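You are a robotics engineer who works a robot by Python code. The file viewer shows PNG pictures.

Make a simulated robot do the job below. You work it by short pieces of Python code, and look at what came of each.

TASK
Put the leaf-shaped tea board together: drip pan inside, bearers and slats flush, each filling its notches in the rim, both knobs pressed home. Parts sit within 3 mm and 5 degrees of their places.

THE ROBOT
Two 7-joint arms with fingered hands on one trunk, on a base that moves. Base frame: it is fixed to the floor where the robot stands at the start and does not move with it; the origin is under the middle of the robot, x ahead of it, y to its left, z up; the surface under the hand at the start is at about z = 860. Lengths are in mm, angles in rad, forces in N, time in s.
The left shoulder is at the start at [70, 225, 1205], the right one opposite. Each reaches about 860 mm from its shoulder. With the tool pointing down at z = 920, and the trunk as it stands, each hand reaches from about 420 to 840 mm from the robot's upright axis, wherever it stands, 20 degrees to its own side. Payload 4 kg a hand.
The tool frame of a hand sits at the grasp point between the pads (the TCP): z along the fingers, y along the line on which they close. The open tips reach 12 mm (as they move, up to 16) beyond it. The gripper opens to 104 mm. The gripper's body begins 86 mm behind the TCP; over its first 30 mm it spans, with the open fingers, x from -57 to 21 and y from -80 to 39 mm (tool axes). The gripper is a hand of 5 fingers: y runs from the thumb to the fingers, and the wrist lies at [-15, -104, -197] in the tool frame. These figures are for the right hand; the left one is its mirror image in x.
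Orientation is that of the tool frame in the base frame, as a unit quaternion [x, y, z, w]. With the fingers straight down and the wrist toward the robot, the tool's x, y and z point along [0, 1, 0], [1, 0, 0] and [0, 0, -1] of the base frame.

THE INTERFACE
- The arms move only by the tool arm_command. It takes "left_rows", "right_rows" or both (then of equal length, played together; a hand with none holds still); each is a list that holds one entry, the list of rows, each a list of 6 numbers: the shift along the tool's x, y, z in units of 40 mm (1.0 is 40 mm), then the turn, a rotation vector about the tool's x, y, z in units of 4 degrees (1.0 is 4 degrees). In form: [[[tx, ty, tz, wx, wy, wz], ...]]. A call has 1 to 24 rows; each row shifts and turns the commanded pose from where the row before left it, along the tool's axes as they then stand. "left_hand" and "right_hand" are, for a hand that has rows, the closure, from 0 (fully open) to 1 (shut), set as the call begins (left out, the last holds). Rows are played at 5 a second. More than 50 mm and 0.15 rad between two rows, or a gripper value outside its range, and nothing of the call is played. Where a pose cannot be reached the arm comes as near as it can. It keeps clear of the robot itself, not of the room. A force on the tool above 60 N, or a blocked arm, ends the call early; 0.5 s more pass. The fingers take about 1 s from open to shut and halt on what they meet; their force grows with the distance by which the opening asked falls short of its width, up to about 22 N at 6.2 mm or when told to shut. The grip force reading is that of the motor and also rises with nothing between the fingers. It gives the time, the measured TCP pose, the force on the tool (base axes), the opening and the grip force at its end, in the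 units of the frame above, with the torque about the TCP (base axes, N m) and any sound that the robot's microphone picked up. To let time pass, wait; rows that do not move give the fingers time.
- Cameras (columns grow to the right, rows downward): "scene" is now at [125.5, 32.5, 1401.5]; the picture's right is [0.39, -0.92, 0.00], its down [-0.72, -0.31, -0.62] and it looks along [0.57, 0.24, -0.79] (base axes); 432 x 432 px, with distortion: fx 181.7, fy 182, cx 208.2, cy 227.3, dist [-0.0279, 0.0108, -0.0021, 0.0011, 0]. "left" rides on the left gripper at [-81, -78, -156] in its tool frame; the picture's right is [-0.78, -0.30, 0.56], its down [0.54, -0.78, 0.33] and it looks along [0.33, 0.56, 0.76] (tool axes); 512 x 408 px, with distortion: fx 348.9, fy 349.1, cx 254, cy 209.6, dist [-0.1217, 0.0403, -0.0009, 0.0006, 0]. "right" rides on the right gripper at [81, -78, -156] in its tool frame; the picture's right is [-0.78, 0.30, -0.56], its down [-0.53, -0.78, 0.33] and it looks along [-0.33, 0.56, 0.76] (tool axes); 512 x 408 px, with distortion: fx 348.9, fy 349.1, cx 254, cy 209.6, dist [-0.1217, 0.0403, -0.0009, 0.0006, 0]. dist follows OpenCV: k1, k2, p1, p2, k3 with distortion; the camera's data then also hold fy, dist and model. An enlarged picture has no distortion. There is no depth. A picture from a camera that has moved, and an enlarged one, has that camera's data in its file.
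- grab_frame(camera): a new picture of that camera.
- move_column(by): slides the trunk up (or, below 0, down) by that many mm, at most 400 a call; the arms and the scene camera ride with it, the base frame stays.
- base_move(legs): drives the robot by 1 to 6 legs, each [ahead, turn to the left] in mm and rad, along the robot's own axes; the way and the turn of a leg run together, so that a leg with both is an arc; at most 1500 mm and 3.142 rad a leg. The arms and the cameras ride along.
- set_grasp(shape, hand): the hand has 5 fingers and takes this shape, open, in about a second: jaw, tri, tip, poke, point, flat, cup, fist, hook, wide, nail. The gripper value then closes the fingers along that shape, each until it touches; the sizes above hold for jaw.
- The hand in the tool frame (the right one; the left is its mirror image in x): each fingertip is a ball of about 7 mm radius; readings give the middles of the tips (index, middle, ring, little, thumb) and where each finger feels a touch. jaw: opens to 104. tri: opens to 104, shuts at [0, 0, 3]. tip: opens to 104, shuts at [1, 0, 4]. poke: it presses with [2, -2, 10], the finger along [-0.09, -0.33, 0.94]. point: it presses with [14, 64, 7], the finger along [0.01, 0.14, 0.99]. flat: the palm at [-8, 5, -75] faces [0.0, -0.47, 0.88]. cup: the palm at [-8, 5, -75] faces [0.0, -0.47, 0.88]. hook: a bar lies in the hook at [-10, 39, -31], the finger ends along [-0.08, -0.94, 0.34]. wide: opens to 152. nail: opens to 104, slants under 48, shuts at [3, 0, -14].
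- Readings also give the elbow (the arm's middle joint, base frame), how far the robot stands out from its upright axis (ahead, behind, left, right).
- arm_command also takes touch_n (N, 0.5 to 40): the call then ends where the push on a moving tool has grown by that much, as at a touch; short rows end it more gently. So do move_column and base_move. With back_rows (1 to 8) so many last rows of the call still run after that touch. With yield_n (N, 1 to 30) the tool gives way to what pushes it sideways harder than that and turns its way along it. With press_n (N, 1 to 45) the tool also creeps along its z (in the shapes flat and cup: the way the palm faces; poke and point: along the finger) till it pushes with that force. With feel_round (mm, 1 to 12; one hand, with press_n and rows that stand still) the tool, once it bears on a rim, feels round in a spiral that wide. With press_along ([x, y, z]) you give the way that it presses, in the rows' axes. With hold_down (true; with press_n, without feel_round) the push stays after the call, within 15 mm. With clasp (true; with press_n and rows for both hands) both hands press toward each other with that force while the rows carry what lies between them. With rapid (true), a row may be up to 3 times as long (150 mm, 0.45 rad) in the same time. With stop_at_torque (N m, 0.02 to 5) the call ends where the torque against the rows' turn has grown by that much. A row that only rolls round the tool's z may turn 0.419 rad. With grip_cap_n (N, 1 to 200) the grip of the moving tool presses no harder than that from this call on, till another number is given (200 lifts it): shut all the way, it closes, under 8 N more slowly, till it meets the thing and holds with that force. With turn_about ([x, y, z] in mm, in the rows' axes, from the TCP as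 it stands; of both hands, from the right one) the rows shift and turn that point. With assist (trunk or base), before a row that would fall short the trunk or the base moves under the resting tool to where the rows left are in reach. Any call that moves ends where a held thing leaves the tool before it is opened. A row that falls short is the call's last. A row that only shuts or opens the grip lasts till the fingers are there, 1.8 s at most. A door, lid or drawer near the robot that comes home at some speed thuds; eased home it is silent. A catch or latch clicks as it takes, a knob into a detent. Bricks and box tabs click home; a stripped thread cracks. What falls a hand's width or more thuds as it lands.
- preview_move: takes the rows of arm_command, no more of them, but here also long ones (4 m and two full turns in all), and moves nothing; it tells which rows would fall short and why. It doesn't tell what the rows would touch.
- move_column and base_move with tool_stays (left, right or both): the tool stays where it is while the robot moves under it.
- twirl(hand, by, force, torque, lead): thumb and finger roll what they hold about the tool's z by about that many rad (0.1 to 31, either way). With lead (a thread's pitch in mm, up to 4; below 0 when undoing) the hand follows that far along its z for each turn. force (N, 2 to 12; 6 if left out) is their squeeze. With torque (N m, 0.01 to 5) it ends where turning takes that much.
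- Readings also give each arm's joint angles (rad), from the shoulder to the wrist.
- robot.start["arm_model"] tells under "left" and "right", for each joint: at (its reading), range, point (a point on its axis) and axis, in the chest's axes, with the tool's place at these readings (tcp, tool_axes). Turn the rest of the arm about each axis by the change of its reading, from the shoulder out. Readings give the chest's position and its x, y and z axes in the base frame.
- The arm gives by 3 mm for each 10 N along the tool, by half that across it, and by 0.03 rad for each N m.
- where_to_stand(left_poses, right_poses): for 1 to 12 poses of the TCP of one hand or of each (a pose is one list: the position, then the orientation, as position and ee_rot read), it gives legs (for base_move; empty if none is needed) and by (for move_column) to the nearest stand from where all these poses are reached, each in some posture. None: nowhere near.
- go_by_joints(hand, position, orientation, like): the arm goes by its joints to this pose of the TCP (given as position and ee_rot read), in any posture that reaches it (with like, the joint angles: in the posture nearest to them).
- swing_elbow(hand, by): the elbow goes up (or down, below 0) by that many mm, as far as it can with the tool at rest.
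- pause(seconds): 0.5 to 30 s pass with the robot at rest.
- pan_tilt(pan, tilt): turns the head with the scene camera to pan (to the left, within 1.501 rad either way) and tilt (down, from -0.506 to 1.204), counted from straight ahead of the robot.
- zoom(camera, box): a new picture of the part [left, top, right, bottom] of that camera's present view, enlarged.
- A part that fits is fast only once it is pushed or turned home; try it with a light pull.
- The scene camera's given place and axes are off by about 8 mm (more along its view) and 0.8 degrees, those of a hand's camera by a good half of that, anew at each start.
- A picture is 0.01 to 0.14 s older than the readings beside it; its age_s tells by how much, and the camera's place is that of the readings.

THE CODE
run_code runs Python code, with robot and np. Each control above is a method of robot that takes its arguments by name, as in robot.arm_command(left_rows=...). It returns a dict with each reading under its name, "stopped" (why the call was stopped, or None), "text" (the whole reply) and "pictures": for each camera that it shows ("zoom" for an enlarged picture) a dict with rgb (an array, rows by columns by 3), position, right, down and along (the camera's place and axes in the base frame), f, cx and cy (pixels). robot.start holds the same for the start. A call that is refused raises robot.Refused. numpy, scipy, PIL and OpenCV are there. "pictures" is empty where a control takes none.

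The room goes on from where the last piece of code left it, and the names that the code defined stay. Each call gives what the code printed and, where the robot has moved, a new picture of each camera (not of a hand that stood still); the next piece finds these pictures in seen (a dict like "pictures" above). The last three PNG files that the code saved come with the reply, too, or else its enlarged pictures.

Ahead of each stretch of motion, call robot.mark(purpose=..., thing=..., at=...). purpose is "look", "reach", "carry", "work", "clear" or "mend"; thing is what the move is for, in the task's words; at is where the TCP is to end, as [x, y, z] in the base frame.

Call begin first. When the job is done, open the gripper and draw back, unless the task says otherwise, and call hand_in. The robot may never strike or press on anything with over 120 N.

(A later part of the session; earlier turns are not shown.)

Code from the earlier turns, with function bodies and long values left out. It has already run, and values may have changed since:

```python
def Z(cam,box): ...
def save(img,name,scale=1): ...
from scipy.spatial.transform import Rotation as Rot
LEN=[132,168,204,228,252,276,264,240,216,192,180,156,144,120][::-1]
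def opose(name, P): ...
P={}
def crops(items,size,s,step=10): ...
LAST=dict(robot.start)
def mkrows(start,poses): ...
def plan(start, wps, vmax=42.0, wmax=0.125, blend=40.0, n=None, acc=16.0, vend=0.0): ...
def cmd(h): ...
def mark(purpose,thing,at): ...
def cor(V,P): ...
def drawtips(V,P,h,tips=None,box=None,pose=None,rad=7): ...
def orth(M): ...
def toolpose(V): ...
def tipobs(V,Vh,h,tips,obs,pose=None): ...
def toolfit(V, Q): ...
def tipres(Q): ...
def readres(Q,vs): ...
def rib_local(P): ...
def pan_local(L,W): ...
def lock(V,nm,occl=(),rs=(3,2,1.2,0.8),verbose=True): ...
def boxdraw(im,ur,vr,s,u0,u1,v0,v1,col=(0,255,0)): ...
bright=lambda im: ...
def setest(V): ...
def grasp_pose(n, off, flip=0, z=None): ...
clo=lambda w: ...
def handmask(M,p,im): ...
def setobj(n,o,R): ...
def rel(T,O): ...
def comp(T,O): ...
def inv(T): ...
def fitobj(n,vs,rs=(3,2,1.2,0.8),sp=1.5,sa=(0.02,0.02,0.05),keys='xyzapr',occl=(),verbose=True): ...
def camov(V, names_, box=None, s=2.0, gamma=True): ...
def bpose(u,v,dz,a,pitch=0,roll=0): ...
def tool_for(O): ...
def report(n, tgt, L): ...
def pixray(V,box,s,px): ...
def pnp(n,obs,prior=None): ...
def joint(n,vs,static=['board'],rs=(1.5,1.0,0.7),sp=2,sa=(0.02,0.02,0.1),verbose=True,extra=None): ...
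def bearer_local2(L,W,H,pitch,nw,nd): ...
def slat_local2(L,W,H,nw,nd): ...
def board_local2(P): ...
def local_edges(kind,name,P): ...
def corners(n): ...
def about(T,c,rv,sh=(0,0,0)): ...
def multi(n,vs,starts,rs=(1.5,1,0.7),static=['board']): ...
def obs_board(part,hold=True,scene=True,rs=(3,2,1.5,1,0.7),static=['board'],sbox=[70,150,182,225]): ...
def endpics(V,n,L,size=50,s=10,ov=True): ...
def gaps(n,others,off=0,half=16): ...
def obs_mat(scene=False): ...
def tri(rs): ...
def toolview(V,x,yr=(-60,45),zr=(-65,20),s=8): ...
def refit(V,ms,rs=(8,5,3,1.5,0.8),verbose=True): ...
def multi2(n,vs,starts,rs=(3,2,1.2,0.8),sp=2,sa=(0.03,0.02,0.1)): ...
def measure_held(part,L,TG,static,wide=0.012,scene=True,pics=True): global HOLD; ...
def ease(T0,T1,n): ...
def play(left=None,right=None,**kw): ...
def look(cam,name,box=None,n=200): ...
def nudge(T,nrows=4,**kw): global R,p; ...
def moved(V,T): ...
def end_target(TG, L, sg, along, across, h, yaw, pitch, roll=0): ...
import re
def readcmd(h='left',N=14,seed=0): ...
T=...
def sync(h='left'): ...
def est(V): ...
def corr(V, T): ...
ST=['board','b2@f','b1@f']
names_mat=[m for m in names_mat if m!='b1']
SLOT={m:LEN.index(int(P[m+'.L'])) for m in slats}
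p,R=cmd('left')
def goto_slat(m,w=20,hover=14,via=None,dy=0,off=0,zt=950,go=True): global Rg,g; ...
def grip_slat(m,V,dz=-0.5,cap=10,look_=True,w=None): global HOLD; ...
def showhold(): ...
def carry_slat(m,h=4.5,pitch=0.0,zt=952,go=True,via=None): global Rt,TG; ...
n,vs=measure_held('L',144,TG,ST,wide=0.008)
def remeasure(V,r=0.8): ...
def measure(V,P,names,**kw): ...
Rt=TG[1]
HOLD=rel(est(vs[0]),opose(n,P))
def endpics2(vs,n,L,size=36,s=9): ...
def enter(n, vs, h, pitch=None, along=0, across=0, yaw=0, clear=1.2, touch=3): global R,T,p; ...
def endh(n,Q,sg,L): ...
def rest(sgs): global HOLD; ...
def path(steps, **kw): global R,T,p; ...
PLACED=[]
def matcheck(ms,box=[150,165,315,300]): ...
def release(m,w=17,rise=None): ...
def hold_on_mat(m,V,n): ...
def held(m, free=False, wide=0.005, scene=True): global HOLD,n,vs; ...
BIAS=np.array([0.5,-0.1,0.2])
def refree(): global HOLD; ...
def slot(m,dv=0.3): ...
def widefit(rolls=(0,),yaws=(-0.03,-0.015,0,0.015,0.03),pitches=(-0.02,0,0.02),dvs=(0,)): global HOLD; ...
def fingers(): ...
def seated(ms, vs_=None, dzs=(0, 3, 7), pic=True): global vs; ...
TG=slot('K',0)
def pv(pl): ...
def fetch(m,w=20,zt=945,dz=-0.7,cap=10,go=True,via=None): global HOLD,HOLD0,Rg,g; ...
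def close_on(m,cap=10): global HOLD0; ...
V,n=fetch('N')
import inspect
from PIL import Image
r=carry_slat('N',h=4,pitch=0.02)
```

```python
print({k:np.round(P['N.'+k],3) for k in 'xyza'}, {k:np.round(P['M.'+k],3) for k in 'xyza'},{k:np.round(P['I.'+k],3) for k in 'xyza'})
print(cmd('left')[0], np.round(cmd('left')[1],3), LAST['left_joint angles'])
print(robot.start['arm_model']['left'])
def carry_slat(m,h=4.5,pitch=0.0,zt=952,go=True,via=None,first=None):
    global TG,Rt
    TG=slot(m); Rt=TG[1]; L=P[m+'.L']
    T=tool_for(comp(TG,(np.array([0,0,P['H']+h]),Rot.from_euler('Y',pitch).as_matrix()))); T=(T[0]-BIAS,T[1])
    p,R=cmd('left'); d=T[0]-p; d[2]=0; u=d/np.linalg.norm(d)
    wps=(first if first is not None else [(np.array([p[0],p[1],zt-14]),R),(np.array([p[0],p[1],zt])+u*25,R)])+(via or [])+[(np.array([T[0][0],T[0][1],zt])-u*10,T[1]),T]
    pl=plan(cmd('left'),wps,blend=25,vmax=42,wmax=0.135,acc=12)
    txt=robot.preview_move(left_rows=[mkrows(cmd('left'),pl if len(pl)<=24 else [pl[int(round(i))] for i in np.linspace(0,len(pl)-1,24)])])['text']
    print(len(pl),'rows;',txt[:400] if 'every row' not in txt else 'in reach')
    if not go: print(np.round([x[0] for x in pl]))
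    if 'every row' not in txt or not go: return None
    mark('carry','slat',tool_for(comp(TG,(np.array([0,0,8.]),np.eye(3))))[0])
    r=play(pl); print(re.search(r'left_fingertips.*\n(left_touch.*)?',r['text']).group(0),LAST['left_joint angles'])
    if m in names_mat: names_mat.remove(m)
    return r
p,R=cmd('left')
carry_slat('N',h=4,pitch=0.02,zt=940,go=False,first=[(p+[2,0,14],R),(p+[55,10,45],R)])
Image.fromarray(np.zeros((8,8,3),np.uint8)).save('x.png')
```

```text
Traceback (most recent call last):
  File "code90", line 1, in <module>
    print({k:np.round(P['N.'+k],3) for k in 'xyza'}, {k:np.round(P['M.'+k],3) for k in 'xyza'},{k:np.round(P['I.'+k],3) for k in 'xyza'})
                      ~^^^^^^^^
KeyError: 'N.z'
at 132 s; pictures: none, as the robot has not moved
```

```python
for m in 'NMIJ': print(m,np.round(opose(m,P)[0],1),round(P[m+'.a'],3))
print(cmd('left')[0], np.round(cmd('left')[1],3), LAST['left_joint angles'])
print([j['range'] for j in robot.start['arm_model']['left']['joints']] if 'joints' in robot.start['arm_model']['left'] else robot.start['arm_model']['left'])
def carry_slat(m,h=4.5,pitch=0.0,zt=952,go=True,via=None,first=None):
    global TG,Rt
    TG=slot(m); Rt=TG[1]; L=P[m+'.L']
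    T=tool_for(comp(TG,(np.array([0,0,P['H']+h]),Rot.from_euler('Y',pitch).as_matrix()))); T=(T[0]-BIAS,T[1])
    p,R=cmd('left'); d=T[0]-p; d[2]=0; u=d/np.linalg.norm(d)
    wps=(first if first is not None else [(np.array([p[0],p[1],zt-14]),R),(np.array([p[0],p[1],zt])+u*25,R)])+(via or [])+[(np.array([T[0][0],T[0][1],zt])-u*10,T[1]),T]
    pl=plan(cmd('left'),wps,blend=25,vmax=42,wmax=0.135,acc=12)
    txt=robot.preview_move(left_rows=[mkrows(cmd('left'),pl if len(pl)<=24 else [pl[int(round(i))] for i in np.linspace(0,len(pl)-1,24)])])['text']
    print(len(pl),'rows;',txt[:400] if 'every row' not in txt else 'in reach')
    if not go: print(np.round([x[0] for x in pl]))
    if 'every row' not in txt or not go: return None
    mark('carry','slat',tool_for(comp(TG,(np.array([0,0,8.]),np.eye(3))))[0])
    r=play(pl); print(re.search(r'left_fingertips.*\n(left_touch.*)?',r['text']).group(0),LAST['left_joint angles'])
    if m in names_mat: names_mat.remove(m)
    return r
p,R=cmd('left')
carry_slat('N',h=4,pitch=0.02,zt=942,go=False,first=[(p+[2,0,16],R),(p+[55,10,50],R)])
Image.fromarray(np.zeros((8,8,3),np.uint8)).save('x.png')
```

```text
N [387.1 275.9 883.7] -1.435
M [407.1  86.7 883.7] -1.494
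I [638.8 334.2 883.7] -0.013
J [581.7  73.1 883.7] -1.538
[386.56444409 276.03652857 882.77214529] [[-0.136  0.991  0.   ]
 [ 0.991  0.136  0.   ]
 [ 0.     0.    -1.   ]] [0.705, 1.351, -1.203, 2.47, 0.438, -1.262, 1.417]
{'at': [0.0185, 1.33745, 0.68574, 2.04727, 1.42384, -1.69646, 0.32393], 'range': [[-1.15192, 2.96706], [-0.40143, 2.56563], [-2.56563, 2.56563], [0.03491, 2.51327], [-2.86234, 2.86234], [-2.00713, 2.00713], [-3.00197, 3.00197]], 'point': [[69.8, 154.8, 0.1], [69.8, 224.8, 0.1], [70.2, 321.1, -22.7], [86.5, 548.8, -63.5], [160.6, 536.0, 4.3], [302.9, 469.3, 144.7], [336.0, 469.3, 100.8]], 'axis': [[0.0, -1.0, -0.0002], [0.9998, 0.0, 0.0187], [-0.0043, -0.973, 0.2309], [0.6472, -0.1788, -0.741], [-0.6754, 0.3163, -0.6662], [-0.2549, -0.9478, -0.1915], [-0.6019, 0.0005, 0.7985]], 'slides': [False, False, False, False, False, False, False], 'tcp': [407.4, 454.2, -52.5], 'tool_axes': [[0.0008, 1.0, -0.0001], [1.0, -0.0008, 0.0002], [0.0002, -0.0001, -1.0]]}
17 rows; in reach
[[387. 276. 890.]
 [397. 278. 904.]
 [423. 282. 921.]
 [445. 292. 933.]
 [453. 306. 934.]
 [461. 319. 935.]
 [468. 333. 936.]
 [476. 346. 936.]
 [484. 359. 937.]
 [492. 373. 938.]
 [500. 386. 939.]
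 [507. 400. 940.]
 [515. 413. 940.]
 [523. 427. 941.]
 [529. 437. 941.]
 [534. 443. 930.]
 [536. 446. 924.]]
at 132 s; pictures: scene, x.png
```

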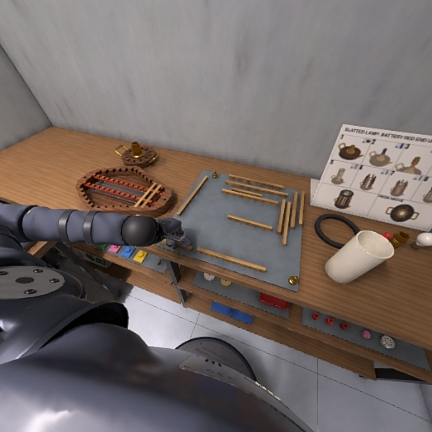

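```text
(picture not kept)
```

```python
p,R=cmd('left')
r=carry_slat('N',h=4,pitch=0.02,zt=942,first=[(p+[2,0,16],R),(p+[55,10,50],R)])
if r is not None: e=held('N')
```

```text
17 rows; in reach
left t 135.7 pos [535.9 446.8 924.8] err [-0.3  0.9  1.1] rot err [-0.0008 -0.0021 -0.0014] F [0.3, 0.3, -0.4] T [-0.01, 0.01, -0.03] w 7.2 gf 9.9 stopped None
left_fingertips: [[-9.3, 9.7, 4.0], [8.8, 10.0, 5.0], [24.1, -3.8, -66.7], [36.5, -6.6, -71.5], [0.2, -12.5, 2.9]]
left_touch: [[-8.2, 5.1, 3.7], [9.0, 5.1, 4.1], -, -, [-0.2, -6.6, 2.9]] [1.183, 0.953, -1.276, 1.56, 0.777, -1.967, 2.114]
N@53 score 53/71 [('l53', 24, 0.04), ('s53', 44, 0.07)] sd yaw 0.0025 pitch 0.0037
 -x end (along, across, bottom height) [-0.16 -0.04  6.53]  +x end [-0.24 -0.48  2.09]  yaw,pitch,roll [-0.0037  0.0371  0.0057]
 hold vs grasp [-0.75 -0.65 -0.43] [-0.0025  0.0184  0.0062] tool-cmd [0.08 0.18 0.12] [-0.0004 -0.0013 -0.0012]
at 136 s; pictures: scene, left, a.png
```

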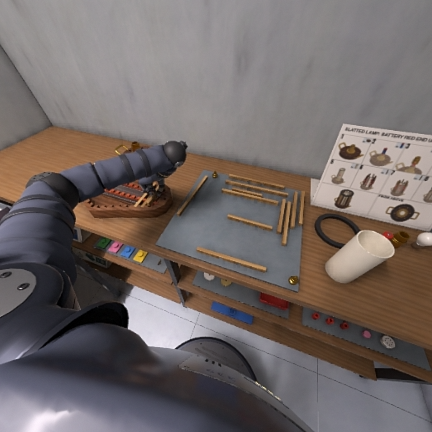

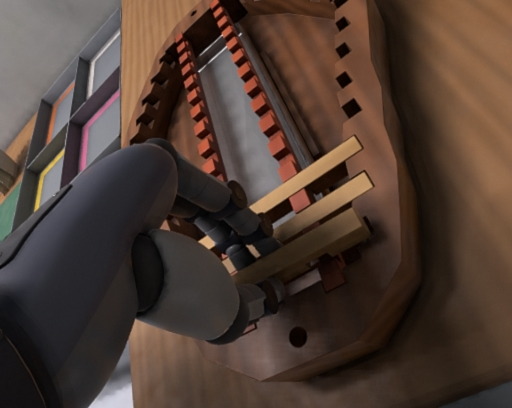

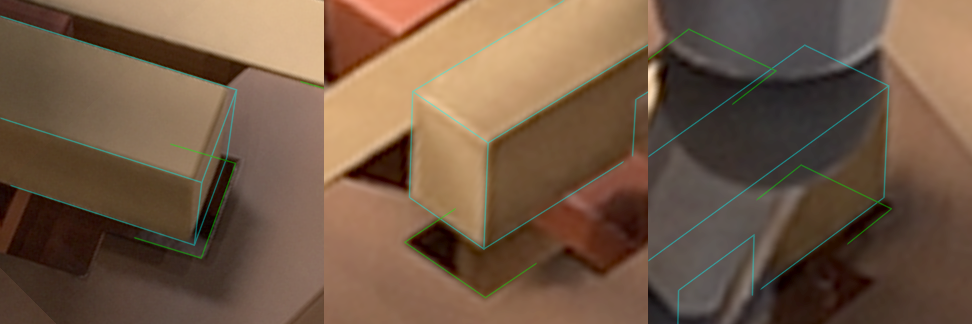

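```python
r=enter(n,vs,-3.0,pitch=0.02,across=0.15,along=0.0,touch=2.5)
e=held('N')
```

```text
left t 137.6 pos [537.5 446.  918.4] err [ 1.3 -0.4  2. ] rot err [0.0006 0.0028 0.0024] F [0.1, 0.5, 0.5] T [0.01, -0.03, 0.01] w 7.4 gf 10.1 stopped stopped in row 6 (left hand): the force on the tool changed by as much as was asked; the commanded pose now lies on the row's line, as far along as the tool got
n 24 rms 0.27 spread [0.62 0.4  0.59]
N@54 score 50/76 [('l54', 24, 0.03), ('s54', 48, 0.09)] sd yaw 0.0031 pitch 0.0049
 -x end (along, across, bottom height) [ 0.4  -3.25  0.99]  +x end [0.3  1.57 0.15]  yaw,pitch,roll [0.0401 0.0071 0.0119]
 hold vs grasp [-0.03 -1.2  -1.19] [0.0331 0.0013 0.017 ] tool-cmd [ 0.71 -0.6   0.54] [0.0003 0.0039 0.0028]
at 138 s; pictures: scene, left, a.png
```

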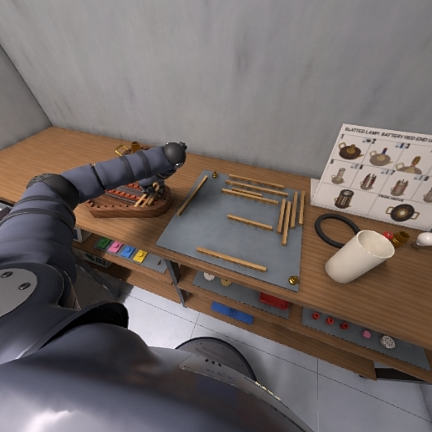

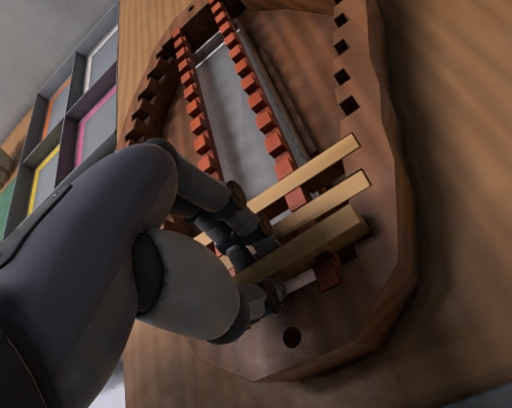

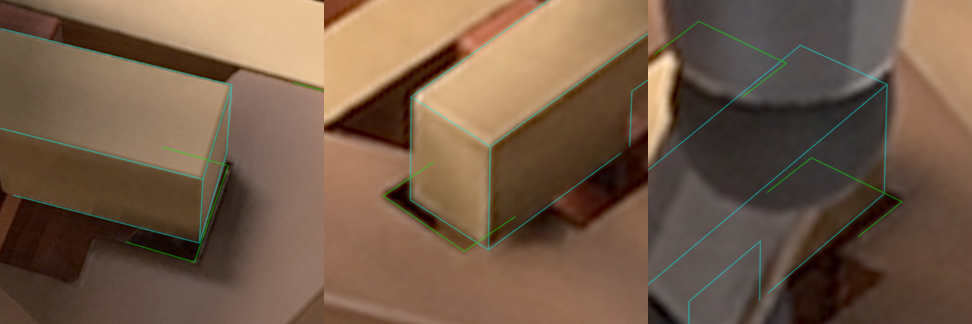

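```python
mark('mend','slat',cmd('left')[0]+[0,0,2.5])
r=path([(0,0,1.5,0,0),(-0.4,0.45,2.8,-0.02,0.012),(-0.7,0.85,2.6,-0.038,0.02),(-0.7,0.85,2.2,-0.038,0.02)])
fingers()
e=held('N'); moved(vs[0],T)
```

```text
left t 138.6 pos [535.8 446.7 921.9] err [-0.  -0.8  0.9] rot err [-0.003  -0.001   0.0005] F [0.9, 0.2, 0.7] T [-0.01, 0.04, -0.01] w 7.0 gf 10.2 stopped None
grip_width: 7.0 | gripper_force: 10.2 | shape: tri | fingertips: [[-7.3, 9.5, 4.2], [8.8, 10.0, 5.0], [24.1, -3.8, -66.7], [36.5, -6.6, -71.5], [0.2, -12.5, 2.9]] | touch: [[-8.1, 4.6, 4.4], [9.2, 5.0, 3.8], -, -, [0.7, -6.8, 2.8]]
N@55 score 54/76 [('l55', 24, 0.05), ('s55', 52, 0.09)] sd yaw 0.0026 pitch 0.0035
 -x end (along, across, bottom height) [-0.53  1.36  4.18]  +x end [-0.62 -1.43  0.5 ]  yaw,pitch,roll [-0.0233  0.0307  0.    ]
 hold vs grasp [ 0.08 -1.2  -1.19] [0.0092 0.0099 0.01  ] tool-cmd [ 0.79 -0.51  0.1 ] [-0.004  -0.0012  0.0015]
moved [-0.46  0.95  1.76] [-0.0047  0.0151 -0.0393] asked [-0.56  0.84  2.19] [ 0.     0.02  -0.038]
at 139 s; pictures: scene, a.png
```

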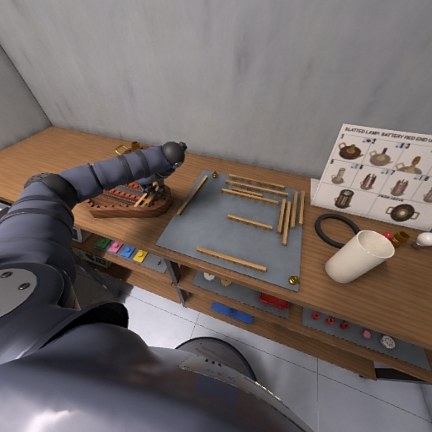

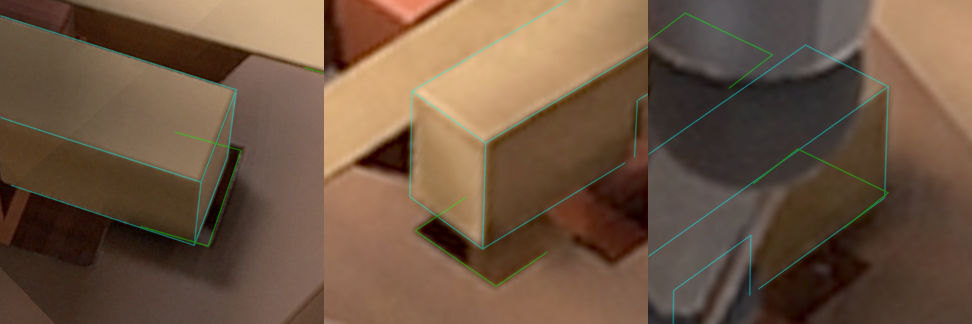

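```python
r=path([(0,0.0,0.9,0.010,0),(0,0.1,0.8,0.0225,0.003),(0,0.1,0.5,0.0225,0.003)])
e=held('N'); moved(vs[0],T)
```

```text
left t 139.3 pos [536.7 447.  922.9] err [ 0.9 -0.6  1.4] rot err [ 0.0014 -0.0025 -0.0001] F [0.1, -0.4, -0.1] T [0.04, 0.0, 0.03] w 7.0 gf 9.7 stopped None
N@56 score 52/76 [('l56', 24, 0.06), ('s56', 49, 0.09)] sd yaw 0.0029 pitch 0.0044
 -x end (along, across, bottom height) [-0.42  0.42  5.14]  +x end [-0.5   0.14  0.71]  yaw,pitch,roll [-0.0023  0.0369  0.0096]
 hold vs grasp [ 0.16 -1.08 -0.88] [0.0098 0.0125 0.0129] tool-cmd [ 1.07 -0.53  0.48] [ 0.0027 -0.0003 -0.0009]
moved [0.27 0.06 0.88] [0.0068 0.0035 0.0201] asked [0.   0.11 0.5 ] [-0.      0.003   0.0225]
at 139 s; pictures: scene, a.png
```

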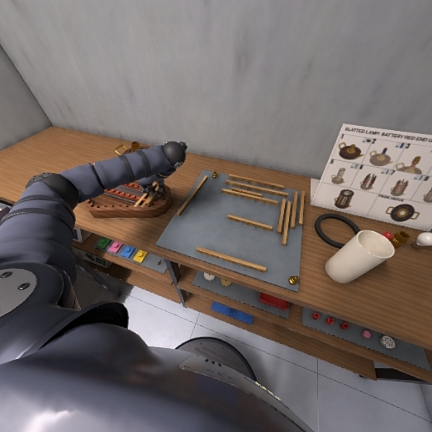

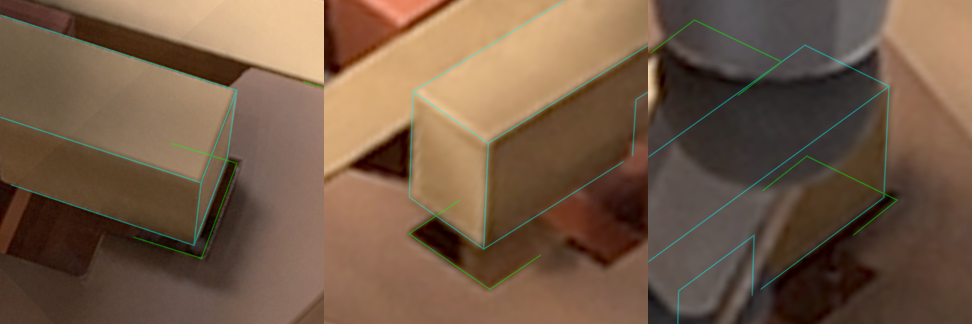

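```python
mark('carry','slat',cmd('left')[0]+[0,0,-11])
r=path([(0,-0.25,-1.2,0,0),(0,-0.3,-2.4,0,0),(0.1,-0.3,-3.5,0,0)],touch_n=2.5)
e=held('N'); moved(vs[0],T)
```

```text
left t 140.3 pos [536.1 447.  919.7] err [ 0.2 -0.3  1.7] rot err [ 0.0014 -0.0025  0.0019] F [0.3, 0.5, 1.2] T [-0.02, 0.02, 0.0] w 7.0 gf 10.3 stopped None
N@57 score 49/75 [('l57', 26, 0.06), ('s57', 49, 0.15)] sd yaw 0.0028 pitch 0.0038
 -x end (along, across, bottom height) [-0.81  0.07  1.59]  +x end [-0.85 -0.39 -1.44]  yaw,pitch,roll [-0.0039  0.0253  0.003 ]
 hold vs grasp [ 0.07 -1.23 -1.31] [0.005  0.0029 0.0079] tool-cmd [ 0.31 -0.44  0.71] [ 0.0013 -0.0023  0.0024]
moved [-0.66 -0.17 -3.26] [-0.0016 -0.0019  0.0033] asked [ 0.1 -0.3 -3.5] [-0.  0. -0.]
at 140 s; pictures: scene, left, a.png
```

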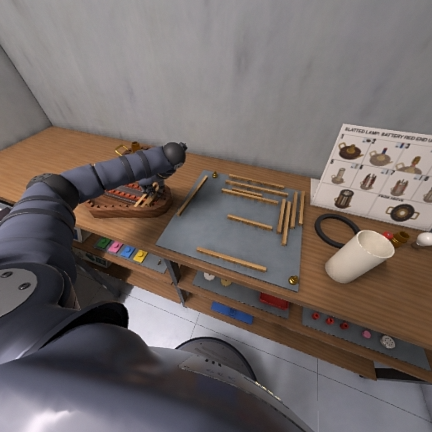

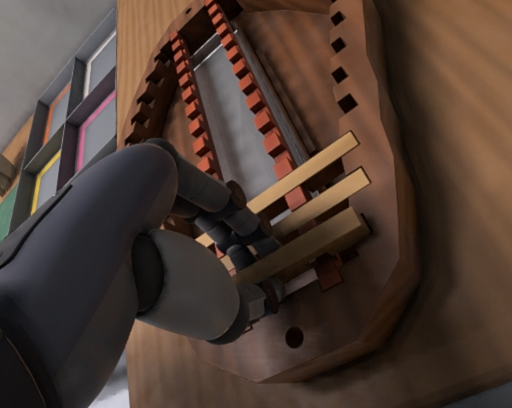

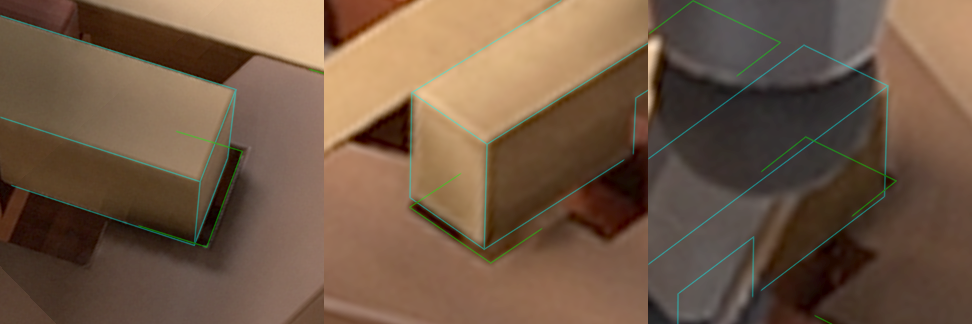

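```python
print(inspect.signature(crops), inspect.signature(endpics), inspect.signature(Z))
a=Z('left',[335,195,395,255]); 
img=a['rgb'] if isinstance(a,dict) else a
save(bright(img) if False else img,'a.png',2)
```

```text
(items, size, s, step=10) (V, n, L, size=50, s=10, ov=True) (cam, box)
at 140 s; pictures: a.png
```

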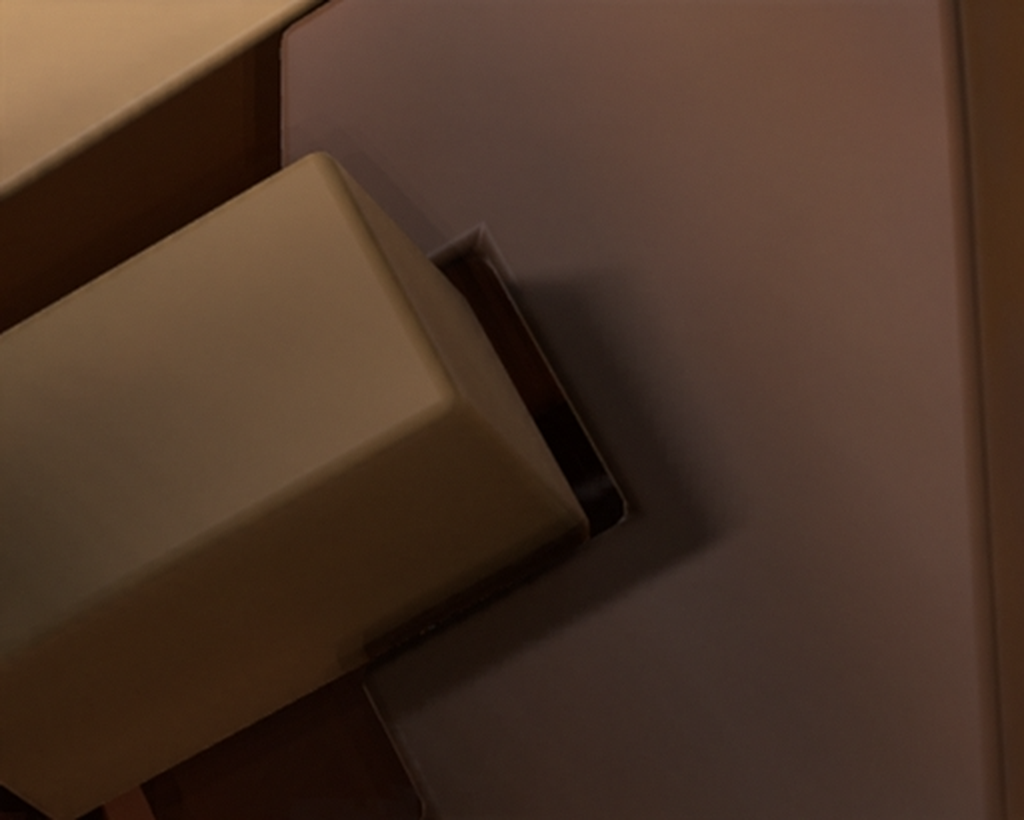

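```python
r=path([(0.8,0,-0.3,0,0),(1.15,0,-1.2,0,-0.005),(1.15,-0.05,-2.6,0,-0.014),(1.0,-0.1,-4.0,0,-0.022)],touch_n=2.5)
e=held('N'); moved(vs[0],T)
```

```text
left t 141.5 pos [536.6 447.1 919.7] err [-0.2 -0.1  5.7] rot err [0.0002 0.0195 0.002 ] F [-0.4, -0.2, 0.9] T [0.01, -0.01, -0.01] w 7.0 gf 9.9 stopped stopped in row 3 (left hand): the force on the tool changed by as much as was asked; the commanded pose now lies on the row's line, as far along as the tool got
n 24 rms 0.28 spread [0.57 0.39 0.65]
N@58 score 53/77 [('l58', 27, 0.04), ('s58', 49, 0.1)] sd yaw 0.0025 pitch 0.0037
 -x end (along, across, bottom height) [-0.4   0.69  1.84]  +x end [-0.46 -0.51 -1.93]  yaw,pitch,roll [-0.0099  0.0314  0.005 ]
 hold vs grasp [ 0.18 -1.12 -1.1 ] [-0.0012  0.0079  0.011 ] tool-cmd [-0.12 -0.4   0.32] [-0.0004  0.004   0.0026]
moved [0.62 0.09 0.07] [-0.0009  0.0012  0.0002] asked [ 0.87 -0.1  -3.99] [ 0.    -0.022  0.   ]
at 141 s; pictures: scene, a.png
```

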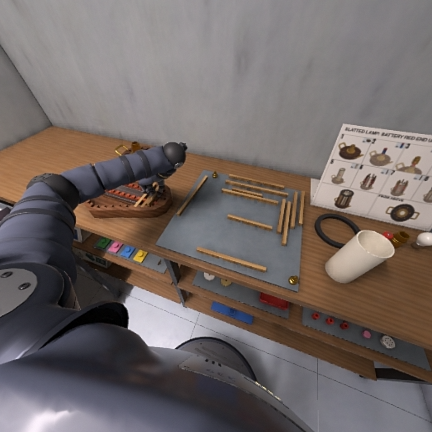

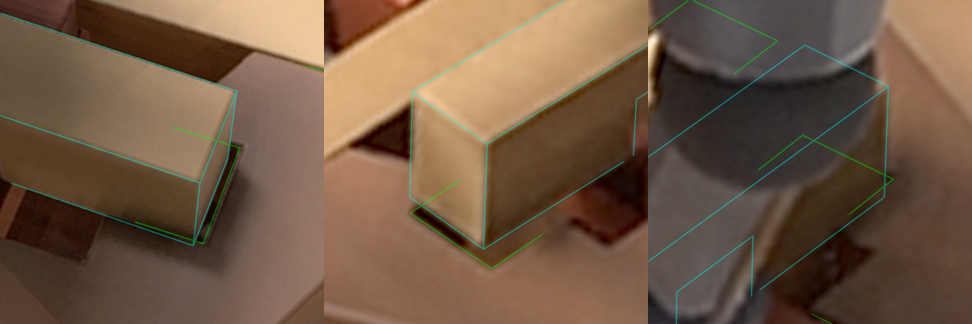

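```python
r=path([(0.45,-0.45,0,0.0075,0),(0.6,-0.45,-0.7,0.0075,-0.010),(0.6,-0.45,-1.6,0.0075,-0.022),(0.6,-0.45,-2.2,0.0075,-0.026)],touch_n=4)
fingers()
e=held('N'); moved(vs[0],T)
```

```text
left t 142.9 pos [538.1 446.1 918.2] err [ 0.7 -0.9  1.9] rot err [ 0.0003  0.0045 -0.0002] F [0.3, 0.3, 0.2] T [-0.03, 0.0, 0.0] w 6.9 gf 10.4 stopped stopped in row 4 (left hand): the force on the tool changed by as much as was asked; the commanded pose now lies on the row's line, as far along as the tool got
n 24 rms 0.26 spread [0.51 0.4  0.61]
grip_width: 6.9 | gripper_force: 10.4 | shape: tri | fingertips: [[-7.3, 9.5, 4.2], [8.8, 10.0, 5.0], [24.1, -3.8, -66.7], [36.5, -6.6, -71.5], [0.2, -12.5, 2.9]] | touch: [[-8.9, 5.1, 3.7], [9.0, 5.6, 4.3], -, -, [-0.4, -7.7, 4.0]]
N@59 score 51/80 [('l59', 26, 0.08), ('s59', 51, 0.1)] sd yaw 0.0026 pitch 0.0039
 -x end (along, across, bottom height) [ 0.67 -0.73  0.47]  +x end [ 0.67 -0.61 -0.32]  yaw,pitch,roll [0.001  0.0066 0.0068]
 hold vs grasp [ 0.33 -1.34 -1.66] [0.0016 0.0084 0.0129] tool-cmd [ 0.46 -0.4  -0.  ] [-0.0006  0.0006  0.0035]
moved [ 0.9  -0.52 -0.4 ] [-0.0002 -0.0255  0.0081] asked [ 0.44 -0.45 -2.19] [-0.     -0.026   0.0075]
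at 143 s; pictures: scene, a.png
```

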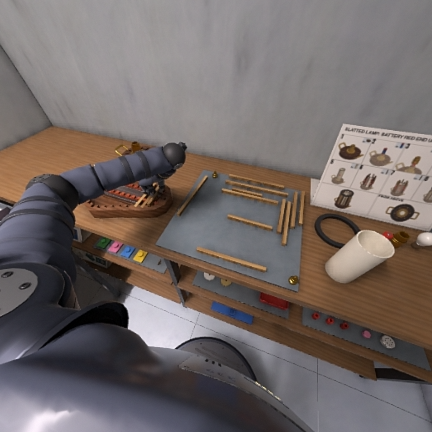

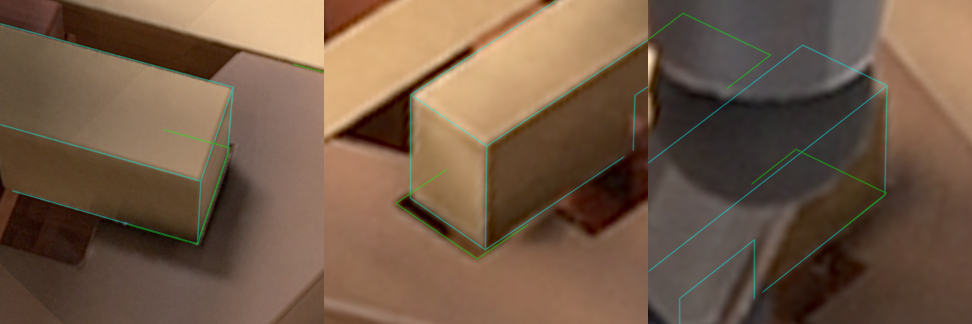

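```python
r=path([(-0.7,0.7,0.2,0,0),(-0.75,0.75,-0.8,0,0),(-0.75,0.75,-1.8,0,0)],touch_n=4)
fingers()
e=held('N'); moved(vs[0],T)
```

```text
left t 144.3 pos [537.3 446.6 920.3] err [ 0.8 -1.   3.7] rot err [-0.0016  0.0024  0.0042] F [-0.4, 0.6, 0.2] T [-0.01, -0.01, -0.01] w 6.9 gf 9.7 stopped stopped in row 3 (left hand): the force on the tool changed by as much as was asked; the commanded pose now lies on the row's line, as far along as the tool got
n 24 rms 0.26 spread [0.52 0.44 0.64]
grip_width: 6.9 | gripper_force: 9.7 | shape: tri | fingertips: [[-7.3, 9.5, 4.2], [8.8, 10.0, 5.0], [24.1, -3.8, -66.7], [36.5, -6.6, -71.5], [0.2, -12.5, 2.9]] | touch: [[-8.9, 5.3, 3.7], [9.1, 5.0, 4.1], -, -, [-0.8, -8.4, 3.8]]
N@60 score 53/76 [('l60', 26, 0.05), ('s60', 49, 0.08)] sd yaw 0.0025 pitch 0.0036
 -x end (along, across, bottom height) [0.33 0.09 0.04]  +x end [ 0.33  0.25 -0.19]  yaw,pitch,roll [0.0013 0.0019 0.002 ]
 hold vs grasp [ 0.17 -1.16 -1.06] [0.0015 0.0035 0.0091] tool-cmd [ 0.7  -0.44  0.44] [-0.0019  0.0007  0.0043]
moved [-0.57  0.7   0.43] [-0.001   0.0003  0.0004] asked [-0.75  0.75 -1.8 ] [ 0.  0. -0.]
at 144 s; pictures: scene, a.png
```

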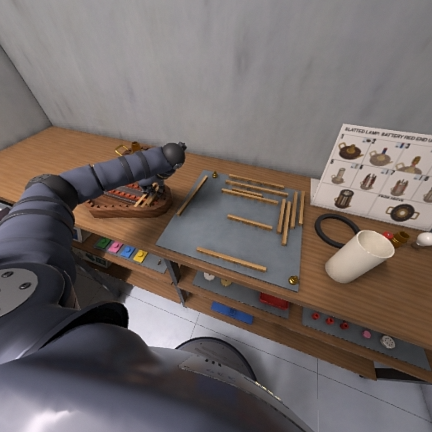

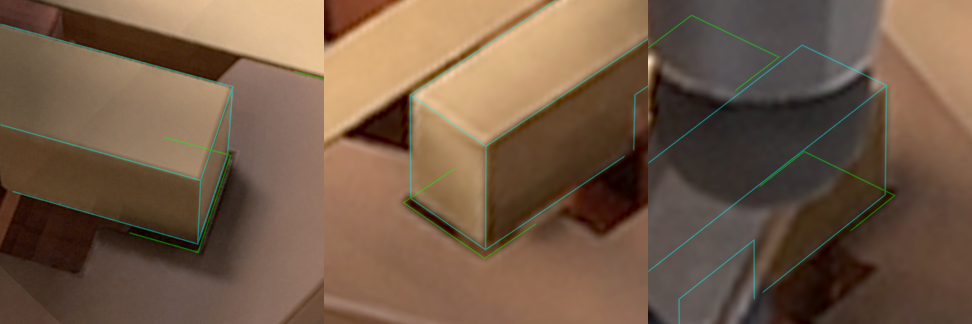

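```python
a=Z('left',[200,220,340,340]); img=a['rgb'] if isinstance(a,dict) else a
save(bright(img),'a.png',2)
V=look('scene','tmp',[125,170,175,220],40)
print(V.keys())
print(est(vs[0])[0], opose(n,P)[0], HOLD[0])
```

```text
dict_keys(['name', 'cam', 'pos', 'R', 'ts', 'meas'])
[537.164868   447.16796652 918.85752551] [536.86099544 446.44215108 920.74540507] [ 0.36198373 -0.60570929 -1.91971869]
at 144 s; pictures: a.png
```

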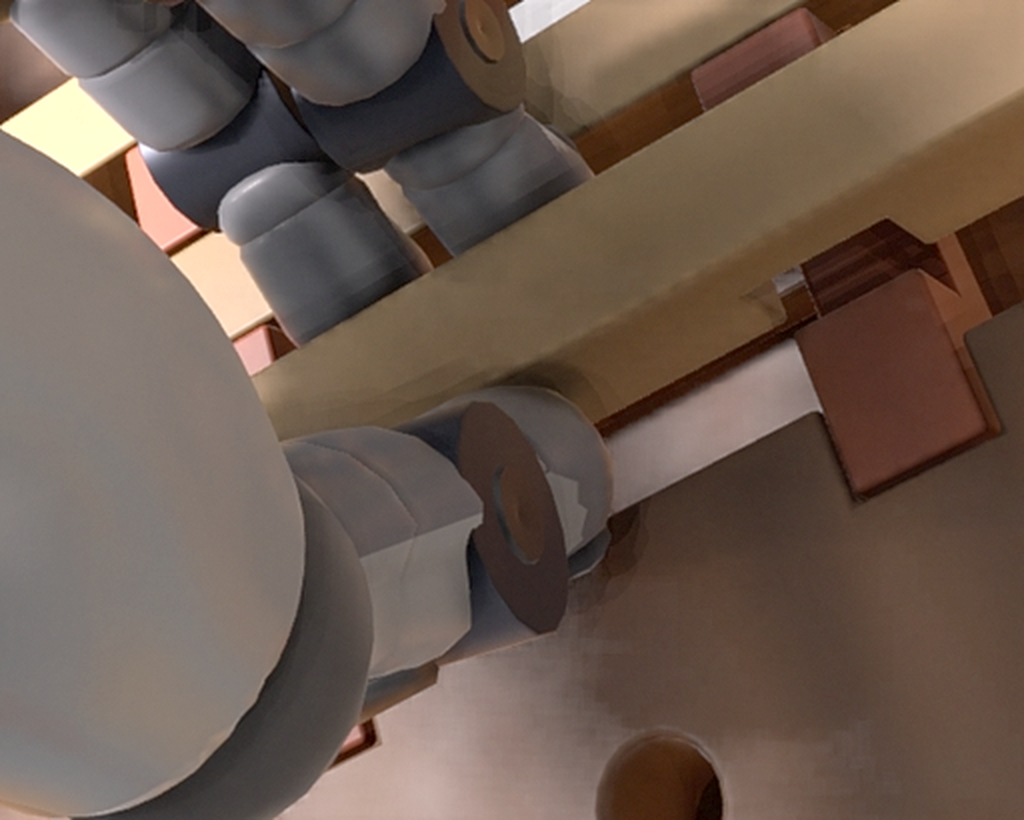

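```python
p,R=cmd('left'); mark('carry','slat',p)
r=play([(p+[0,0,0.3],R)]*2,lh=clo(13)); fingers()
setobj('N@f',*bpose(0,(SLOT['N']-6.5)*26,0,0)); PLACED.append('N@f')
o=seated(['N'],dzs=(0,5,10,15))
```

```text
left t 145.5 pos [537.2 446.7 920.3] err [ 0.7 -0.9  1.6] rot err [-0.002   0.0022  0.0045] F [-0.7, 0.9, 0.9] T [-0.01, -0.02, -0.01] w 12.5 gf 0.0 stopped None
grip_width: 12.5 | gripper_force: 0.0 | shape: tri | fingertips: [[-8.4, 12.0, 3.7], [9.4, 12.9, 3.6], [24.1, -3.8, -66.7], [36.5, -6.6, -71.5], [0.6, -15.5, 2.1]] | touch: [-, -, -, -, [-3.2, -18.0, 10.5]]
N score 25/41 top at near end [ 0.  -0.1 15. ] far end [ 0.  -0.1 14.8]
at 146 s; pictures: scene, left, a.png
```

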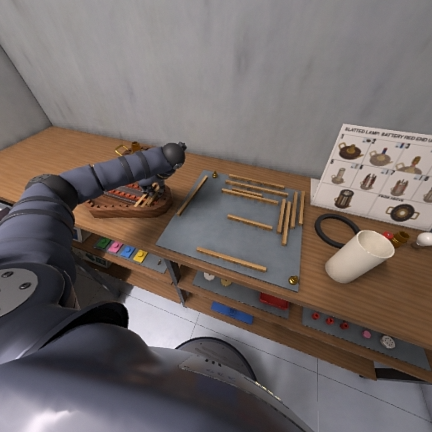

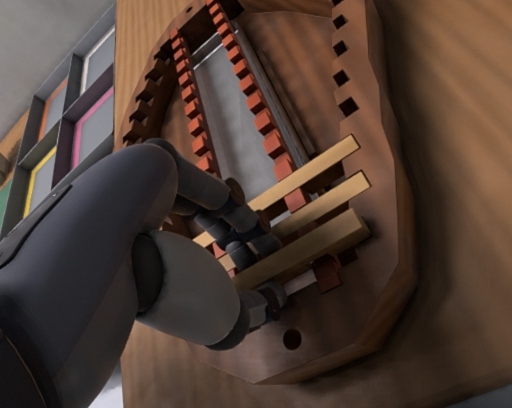

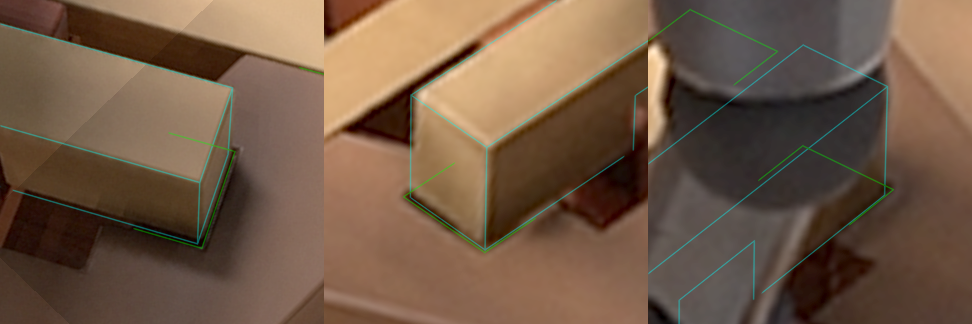

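```python
PLACED.remove('N@f')
n='N@61'; setobj(n,*opose('N@f',P))
fitobj(n,vs,rs=(1.5,1.0,0.7),verbose=False); joint(n,vs,static=ST+PLACED,rs=(0.7,),verbose=False); report(n,slot('N',0),120)
a=Z('left',[340,200,385,245]); img=a['rgb'] if isinstance(a,dict) else a
save(bright(img),'a.png',2)
save(np.concatenate([endpics(vs[1],n,120,30,16,ov=False)],1),'b.png')
print([k for k in P if k.startswith('board') or k.startswith('b1@f') or k.startswith('b2@f')])
print({k:round(P[k],2) for k in P if '.' not in k})
```

```text
-x end (along, across, bottom height) [ 0.31  0.5  -0.15]  +x end [ 0.31  0.99 -0.73]  yaw,pitch,roll [0.0041 0.0048 0.0629]
['board.x', 'board.y', 'board.z', 'board.a', 'b2@f.x', 'b2@f.y', 'b2@f.z', 'b2@f.a', 'b2@f.p', 'b2@f.r', 'b1@f.x', 'b1@f.y', 'b1@f.z', 'b1@f.a', 'b1@f.p', 'b1@f.r']
{'W': 11.84, 'H': 15.4, 'BH': 15.4, 'BL': 379.93, 'pitch': 26.0, 'nw': 12.88, 'cl': 1.51, 'lsc': 1.0, 'bnl': 380.89, 'bsp': 60.08, 'hr': 5.1, 'hy': 205.01, 'matz': 868.27, 'tipz': 0.49, 'snw': 13.0, 'snd': 7.09, 'bnw': 13.19, 'bnd': 8.36}
at 146 s; pictures: a.png, b.png
```

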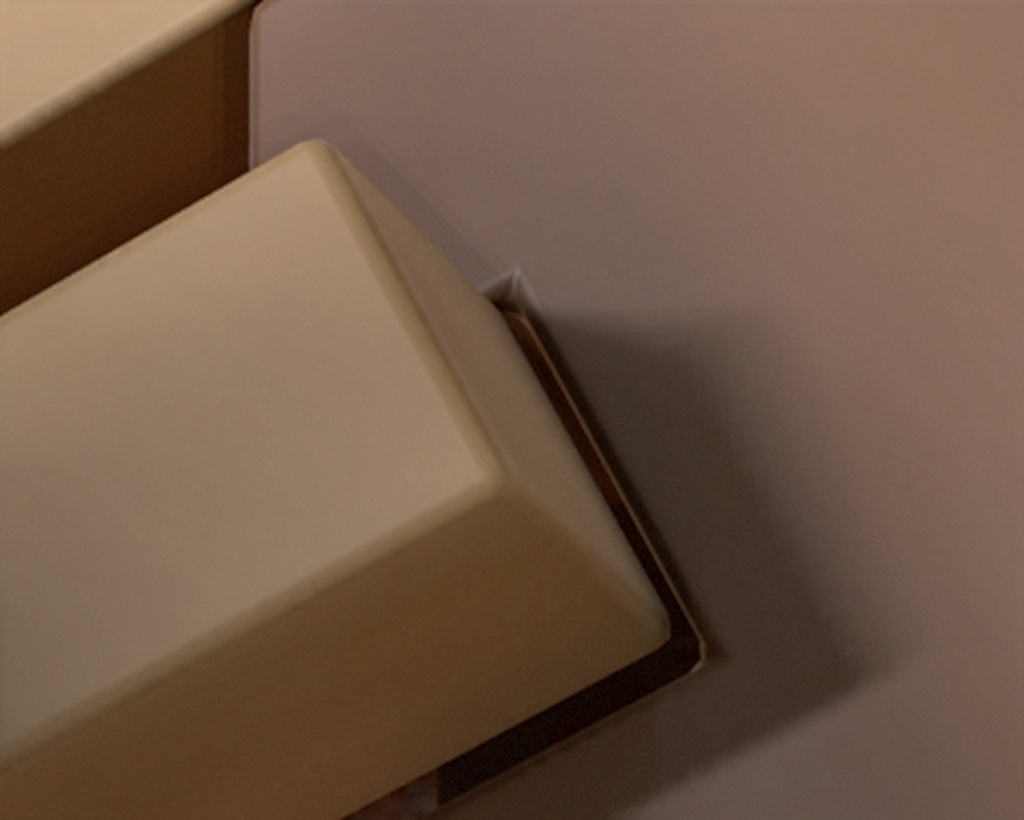

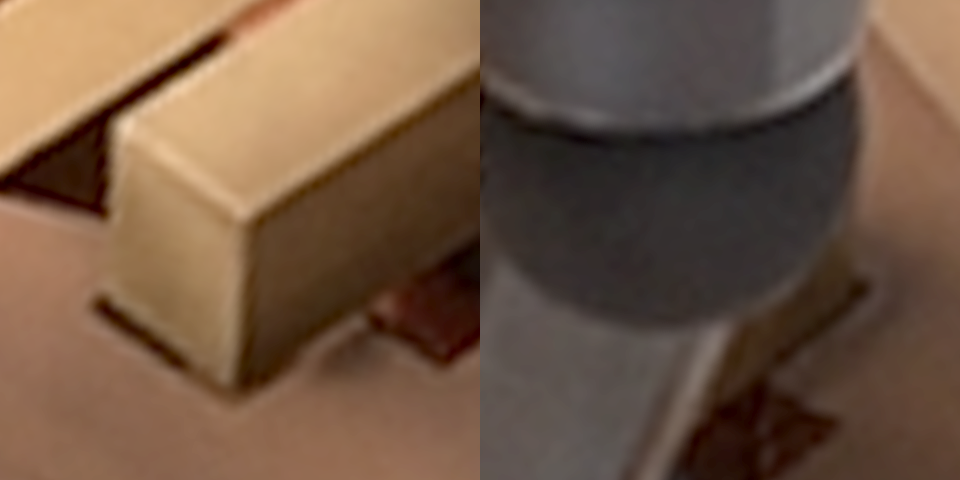

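```python
p,R=cmd('left'); mark('mend','slat',p)
up=p+[0,0,1.7]
r=play([(up,R)])
r=play([(up,R)]*2,lh=1.0,grip_cap_n=10); fingers()
HOLD=(HOLD[0]+[0,0,2.0],HOLD[1])
e=held('N')
```

```text
left t 146.3 pos [536.9 447.5 919.5] err [ 0.4 -0.1 -0.9] rot err [-0.002   0.0022  0.0045] F [0.5, 0.0, -0.3] T [-0.01, 0.0, -0.01] w 12.8 gf 0.0 stopped None
left t 147.4 pos [537.  447.4 919.5] err [ 0.5 -0.2 -0.9] rot err [-0.002   0.0022  0.0045] F [-0.3, -0.1, 0.2] T [-0.02, -0.01, 0.01] w 0.1 gf 9.8 stopped None
grip_width: 0.1 | gripper_force: 9.8 | shape: tri | fingertips: [[-8.7, 2.9, 3.5], [9.2, 3.4, 3.2], [25.2, -6.0, -56.2], [36.4, -7.1, -62.6], [0.6, -5.0, 2.3]] | 
N@62 score 30/66 [('l62', 19, 0.1), ('s62', 46, 0.2)] sd yaw 0.0034 pitch 0.0046
 -x end (along, across, bottom height) [ 0.49  1.14 -0.97]  +x end [ 0.49  0.16 -1.03]  yaw,pitch,roll [-0.0082  0.0006 -0.0422]
 hold vs grasp [-0.17 -0.76  0.79] [-0.0078  0.0021 -0.0363] tool-cmd [ 0.48  0.21 -0.67] [-0.0008  0.0008  0.004 ]
at 147 s; pictures: scene, left, a.png
```

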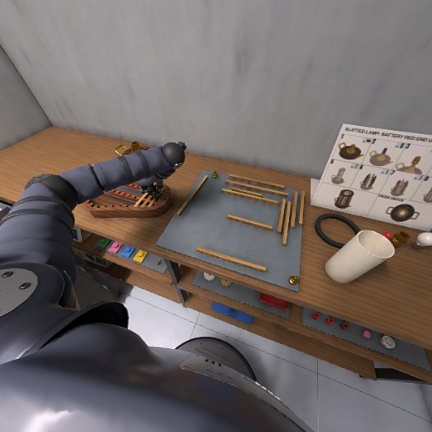

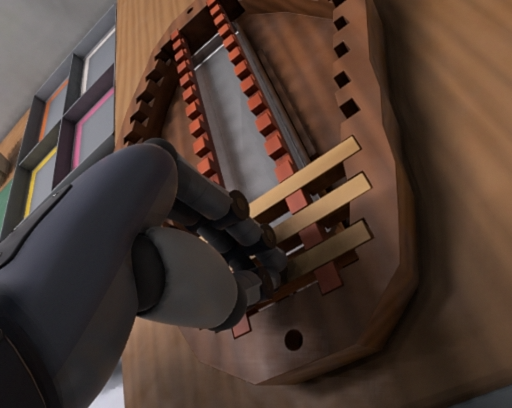

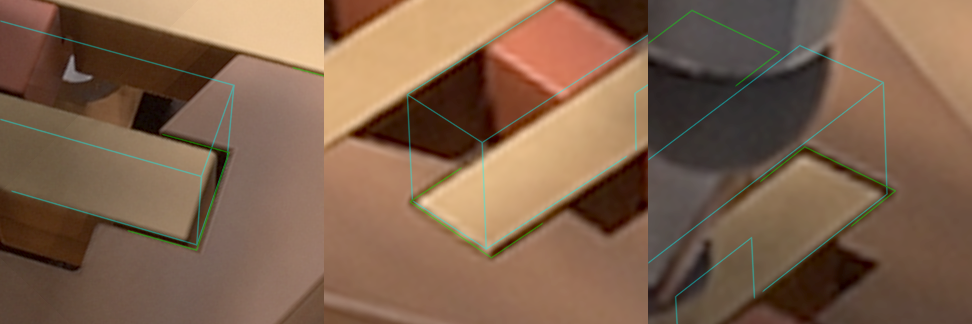

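```python
setobj('N@f',*bpose(0,(SLOT['N']-6.5)*26,0,0)); PLACED.append('N@f')
o=seated(['N'],dzs=(0,2,5))
print(SLOT, LEN)
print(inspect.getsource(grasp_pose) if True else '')
```

```text
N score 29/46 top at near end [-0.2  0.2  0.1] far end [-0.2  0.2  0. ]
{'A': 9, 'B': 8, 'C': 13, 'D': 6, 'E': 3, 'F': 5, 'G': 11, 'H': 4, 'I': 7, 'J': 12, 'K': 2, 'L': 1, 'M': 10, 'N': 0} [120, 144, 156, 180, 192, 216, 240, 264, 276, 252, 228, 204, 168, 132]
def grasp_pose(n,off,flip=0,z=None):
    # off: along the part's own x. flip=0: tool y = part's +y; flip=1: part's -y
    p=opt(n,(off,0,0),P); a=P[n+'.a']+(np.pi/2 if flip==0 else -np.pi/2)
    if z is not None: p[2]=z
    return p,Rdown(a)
at 147 s; pictures: a.png
```

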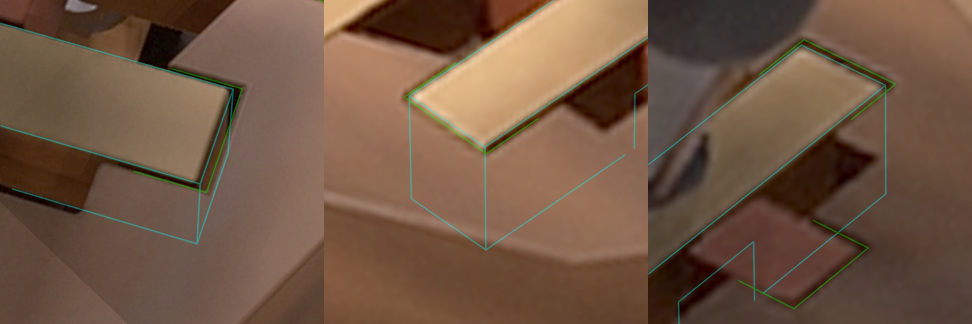

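```python
V,n=fetch('M',w=20,zt=942)
```

```text
[]
20 rows; in reach
left t 151.8 pos [406.7  86.5 882.3] err [ 0.1 -0.3 -0.5] rot err [-0.003   0.0055 -0.0046] F [-0.5, 0.2, -0.5] T [0.01, 0.03, 0.0] w 20.5 gf 0.0 stopped None
left t 153.1 pos [406.6  86.4 882.4] err [-0.  -0.4 -0.4] rot err [-0.003   0.0055 -0.0046] F [0.2, 0.7, 0.6] T [-0.01, -0.03, 0.01] w 7.9 gf 10.1 stopped None
grip_width: 7.9 | gripper_force: 10.1 | shape: tri | fingertips: [[-9.1, 12.6, 3.9], [9.1, 10.8, 4.3], [25.3, -6.9, -59.1], [35.8, -8.4, -64.6], [0.4, -10.4, 3.0]] | touch: [[-9.5, 7.4, 4.6], [9.0, 5.4, 3.4], -, -, [0.3, -6.1, 2.8]]
[('A', 8, 0.22), ('B', 11, 0.15), ('C', 14, 0.11), ('D', 30, 0.12), ('E', 1, 0.01), ('F', 2, 0.07), ('I', 25, 0.07), ('J', 35, 0.07)] tool-cmd [ 0.04 -0.55 -0.78]
score 46.7/52 hold [ 0.49  0.91 -1.68] yaw,pitch,roll [ 0.0532 -0.0013 -0.0372]
at 153 s; pictures: scene, left, a.png
```

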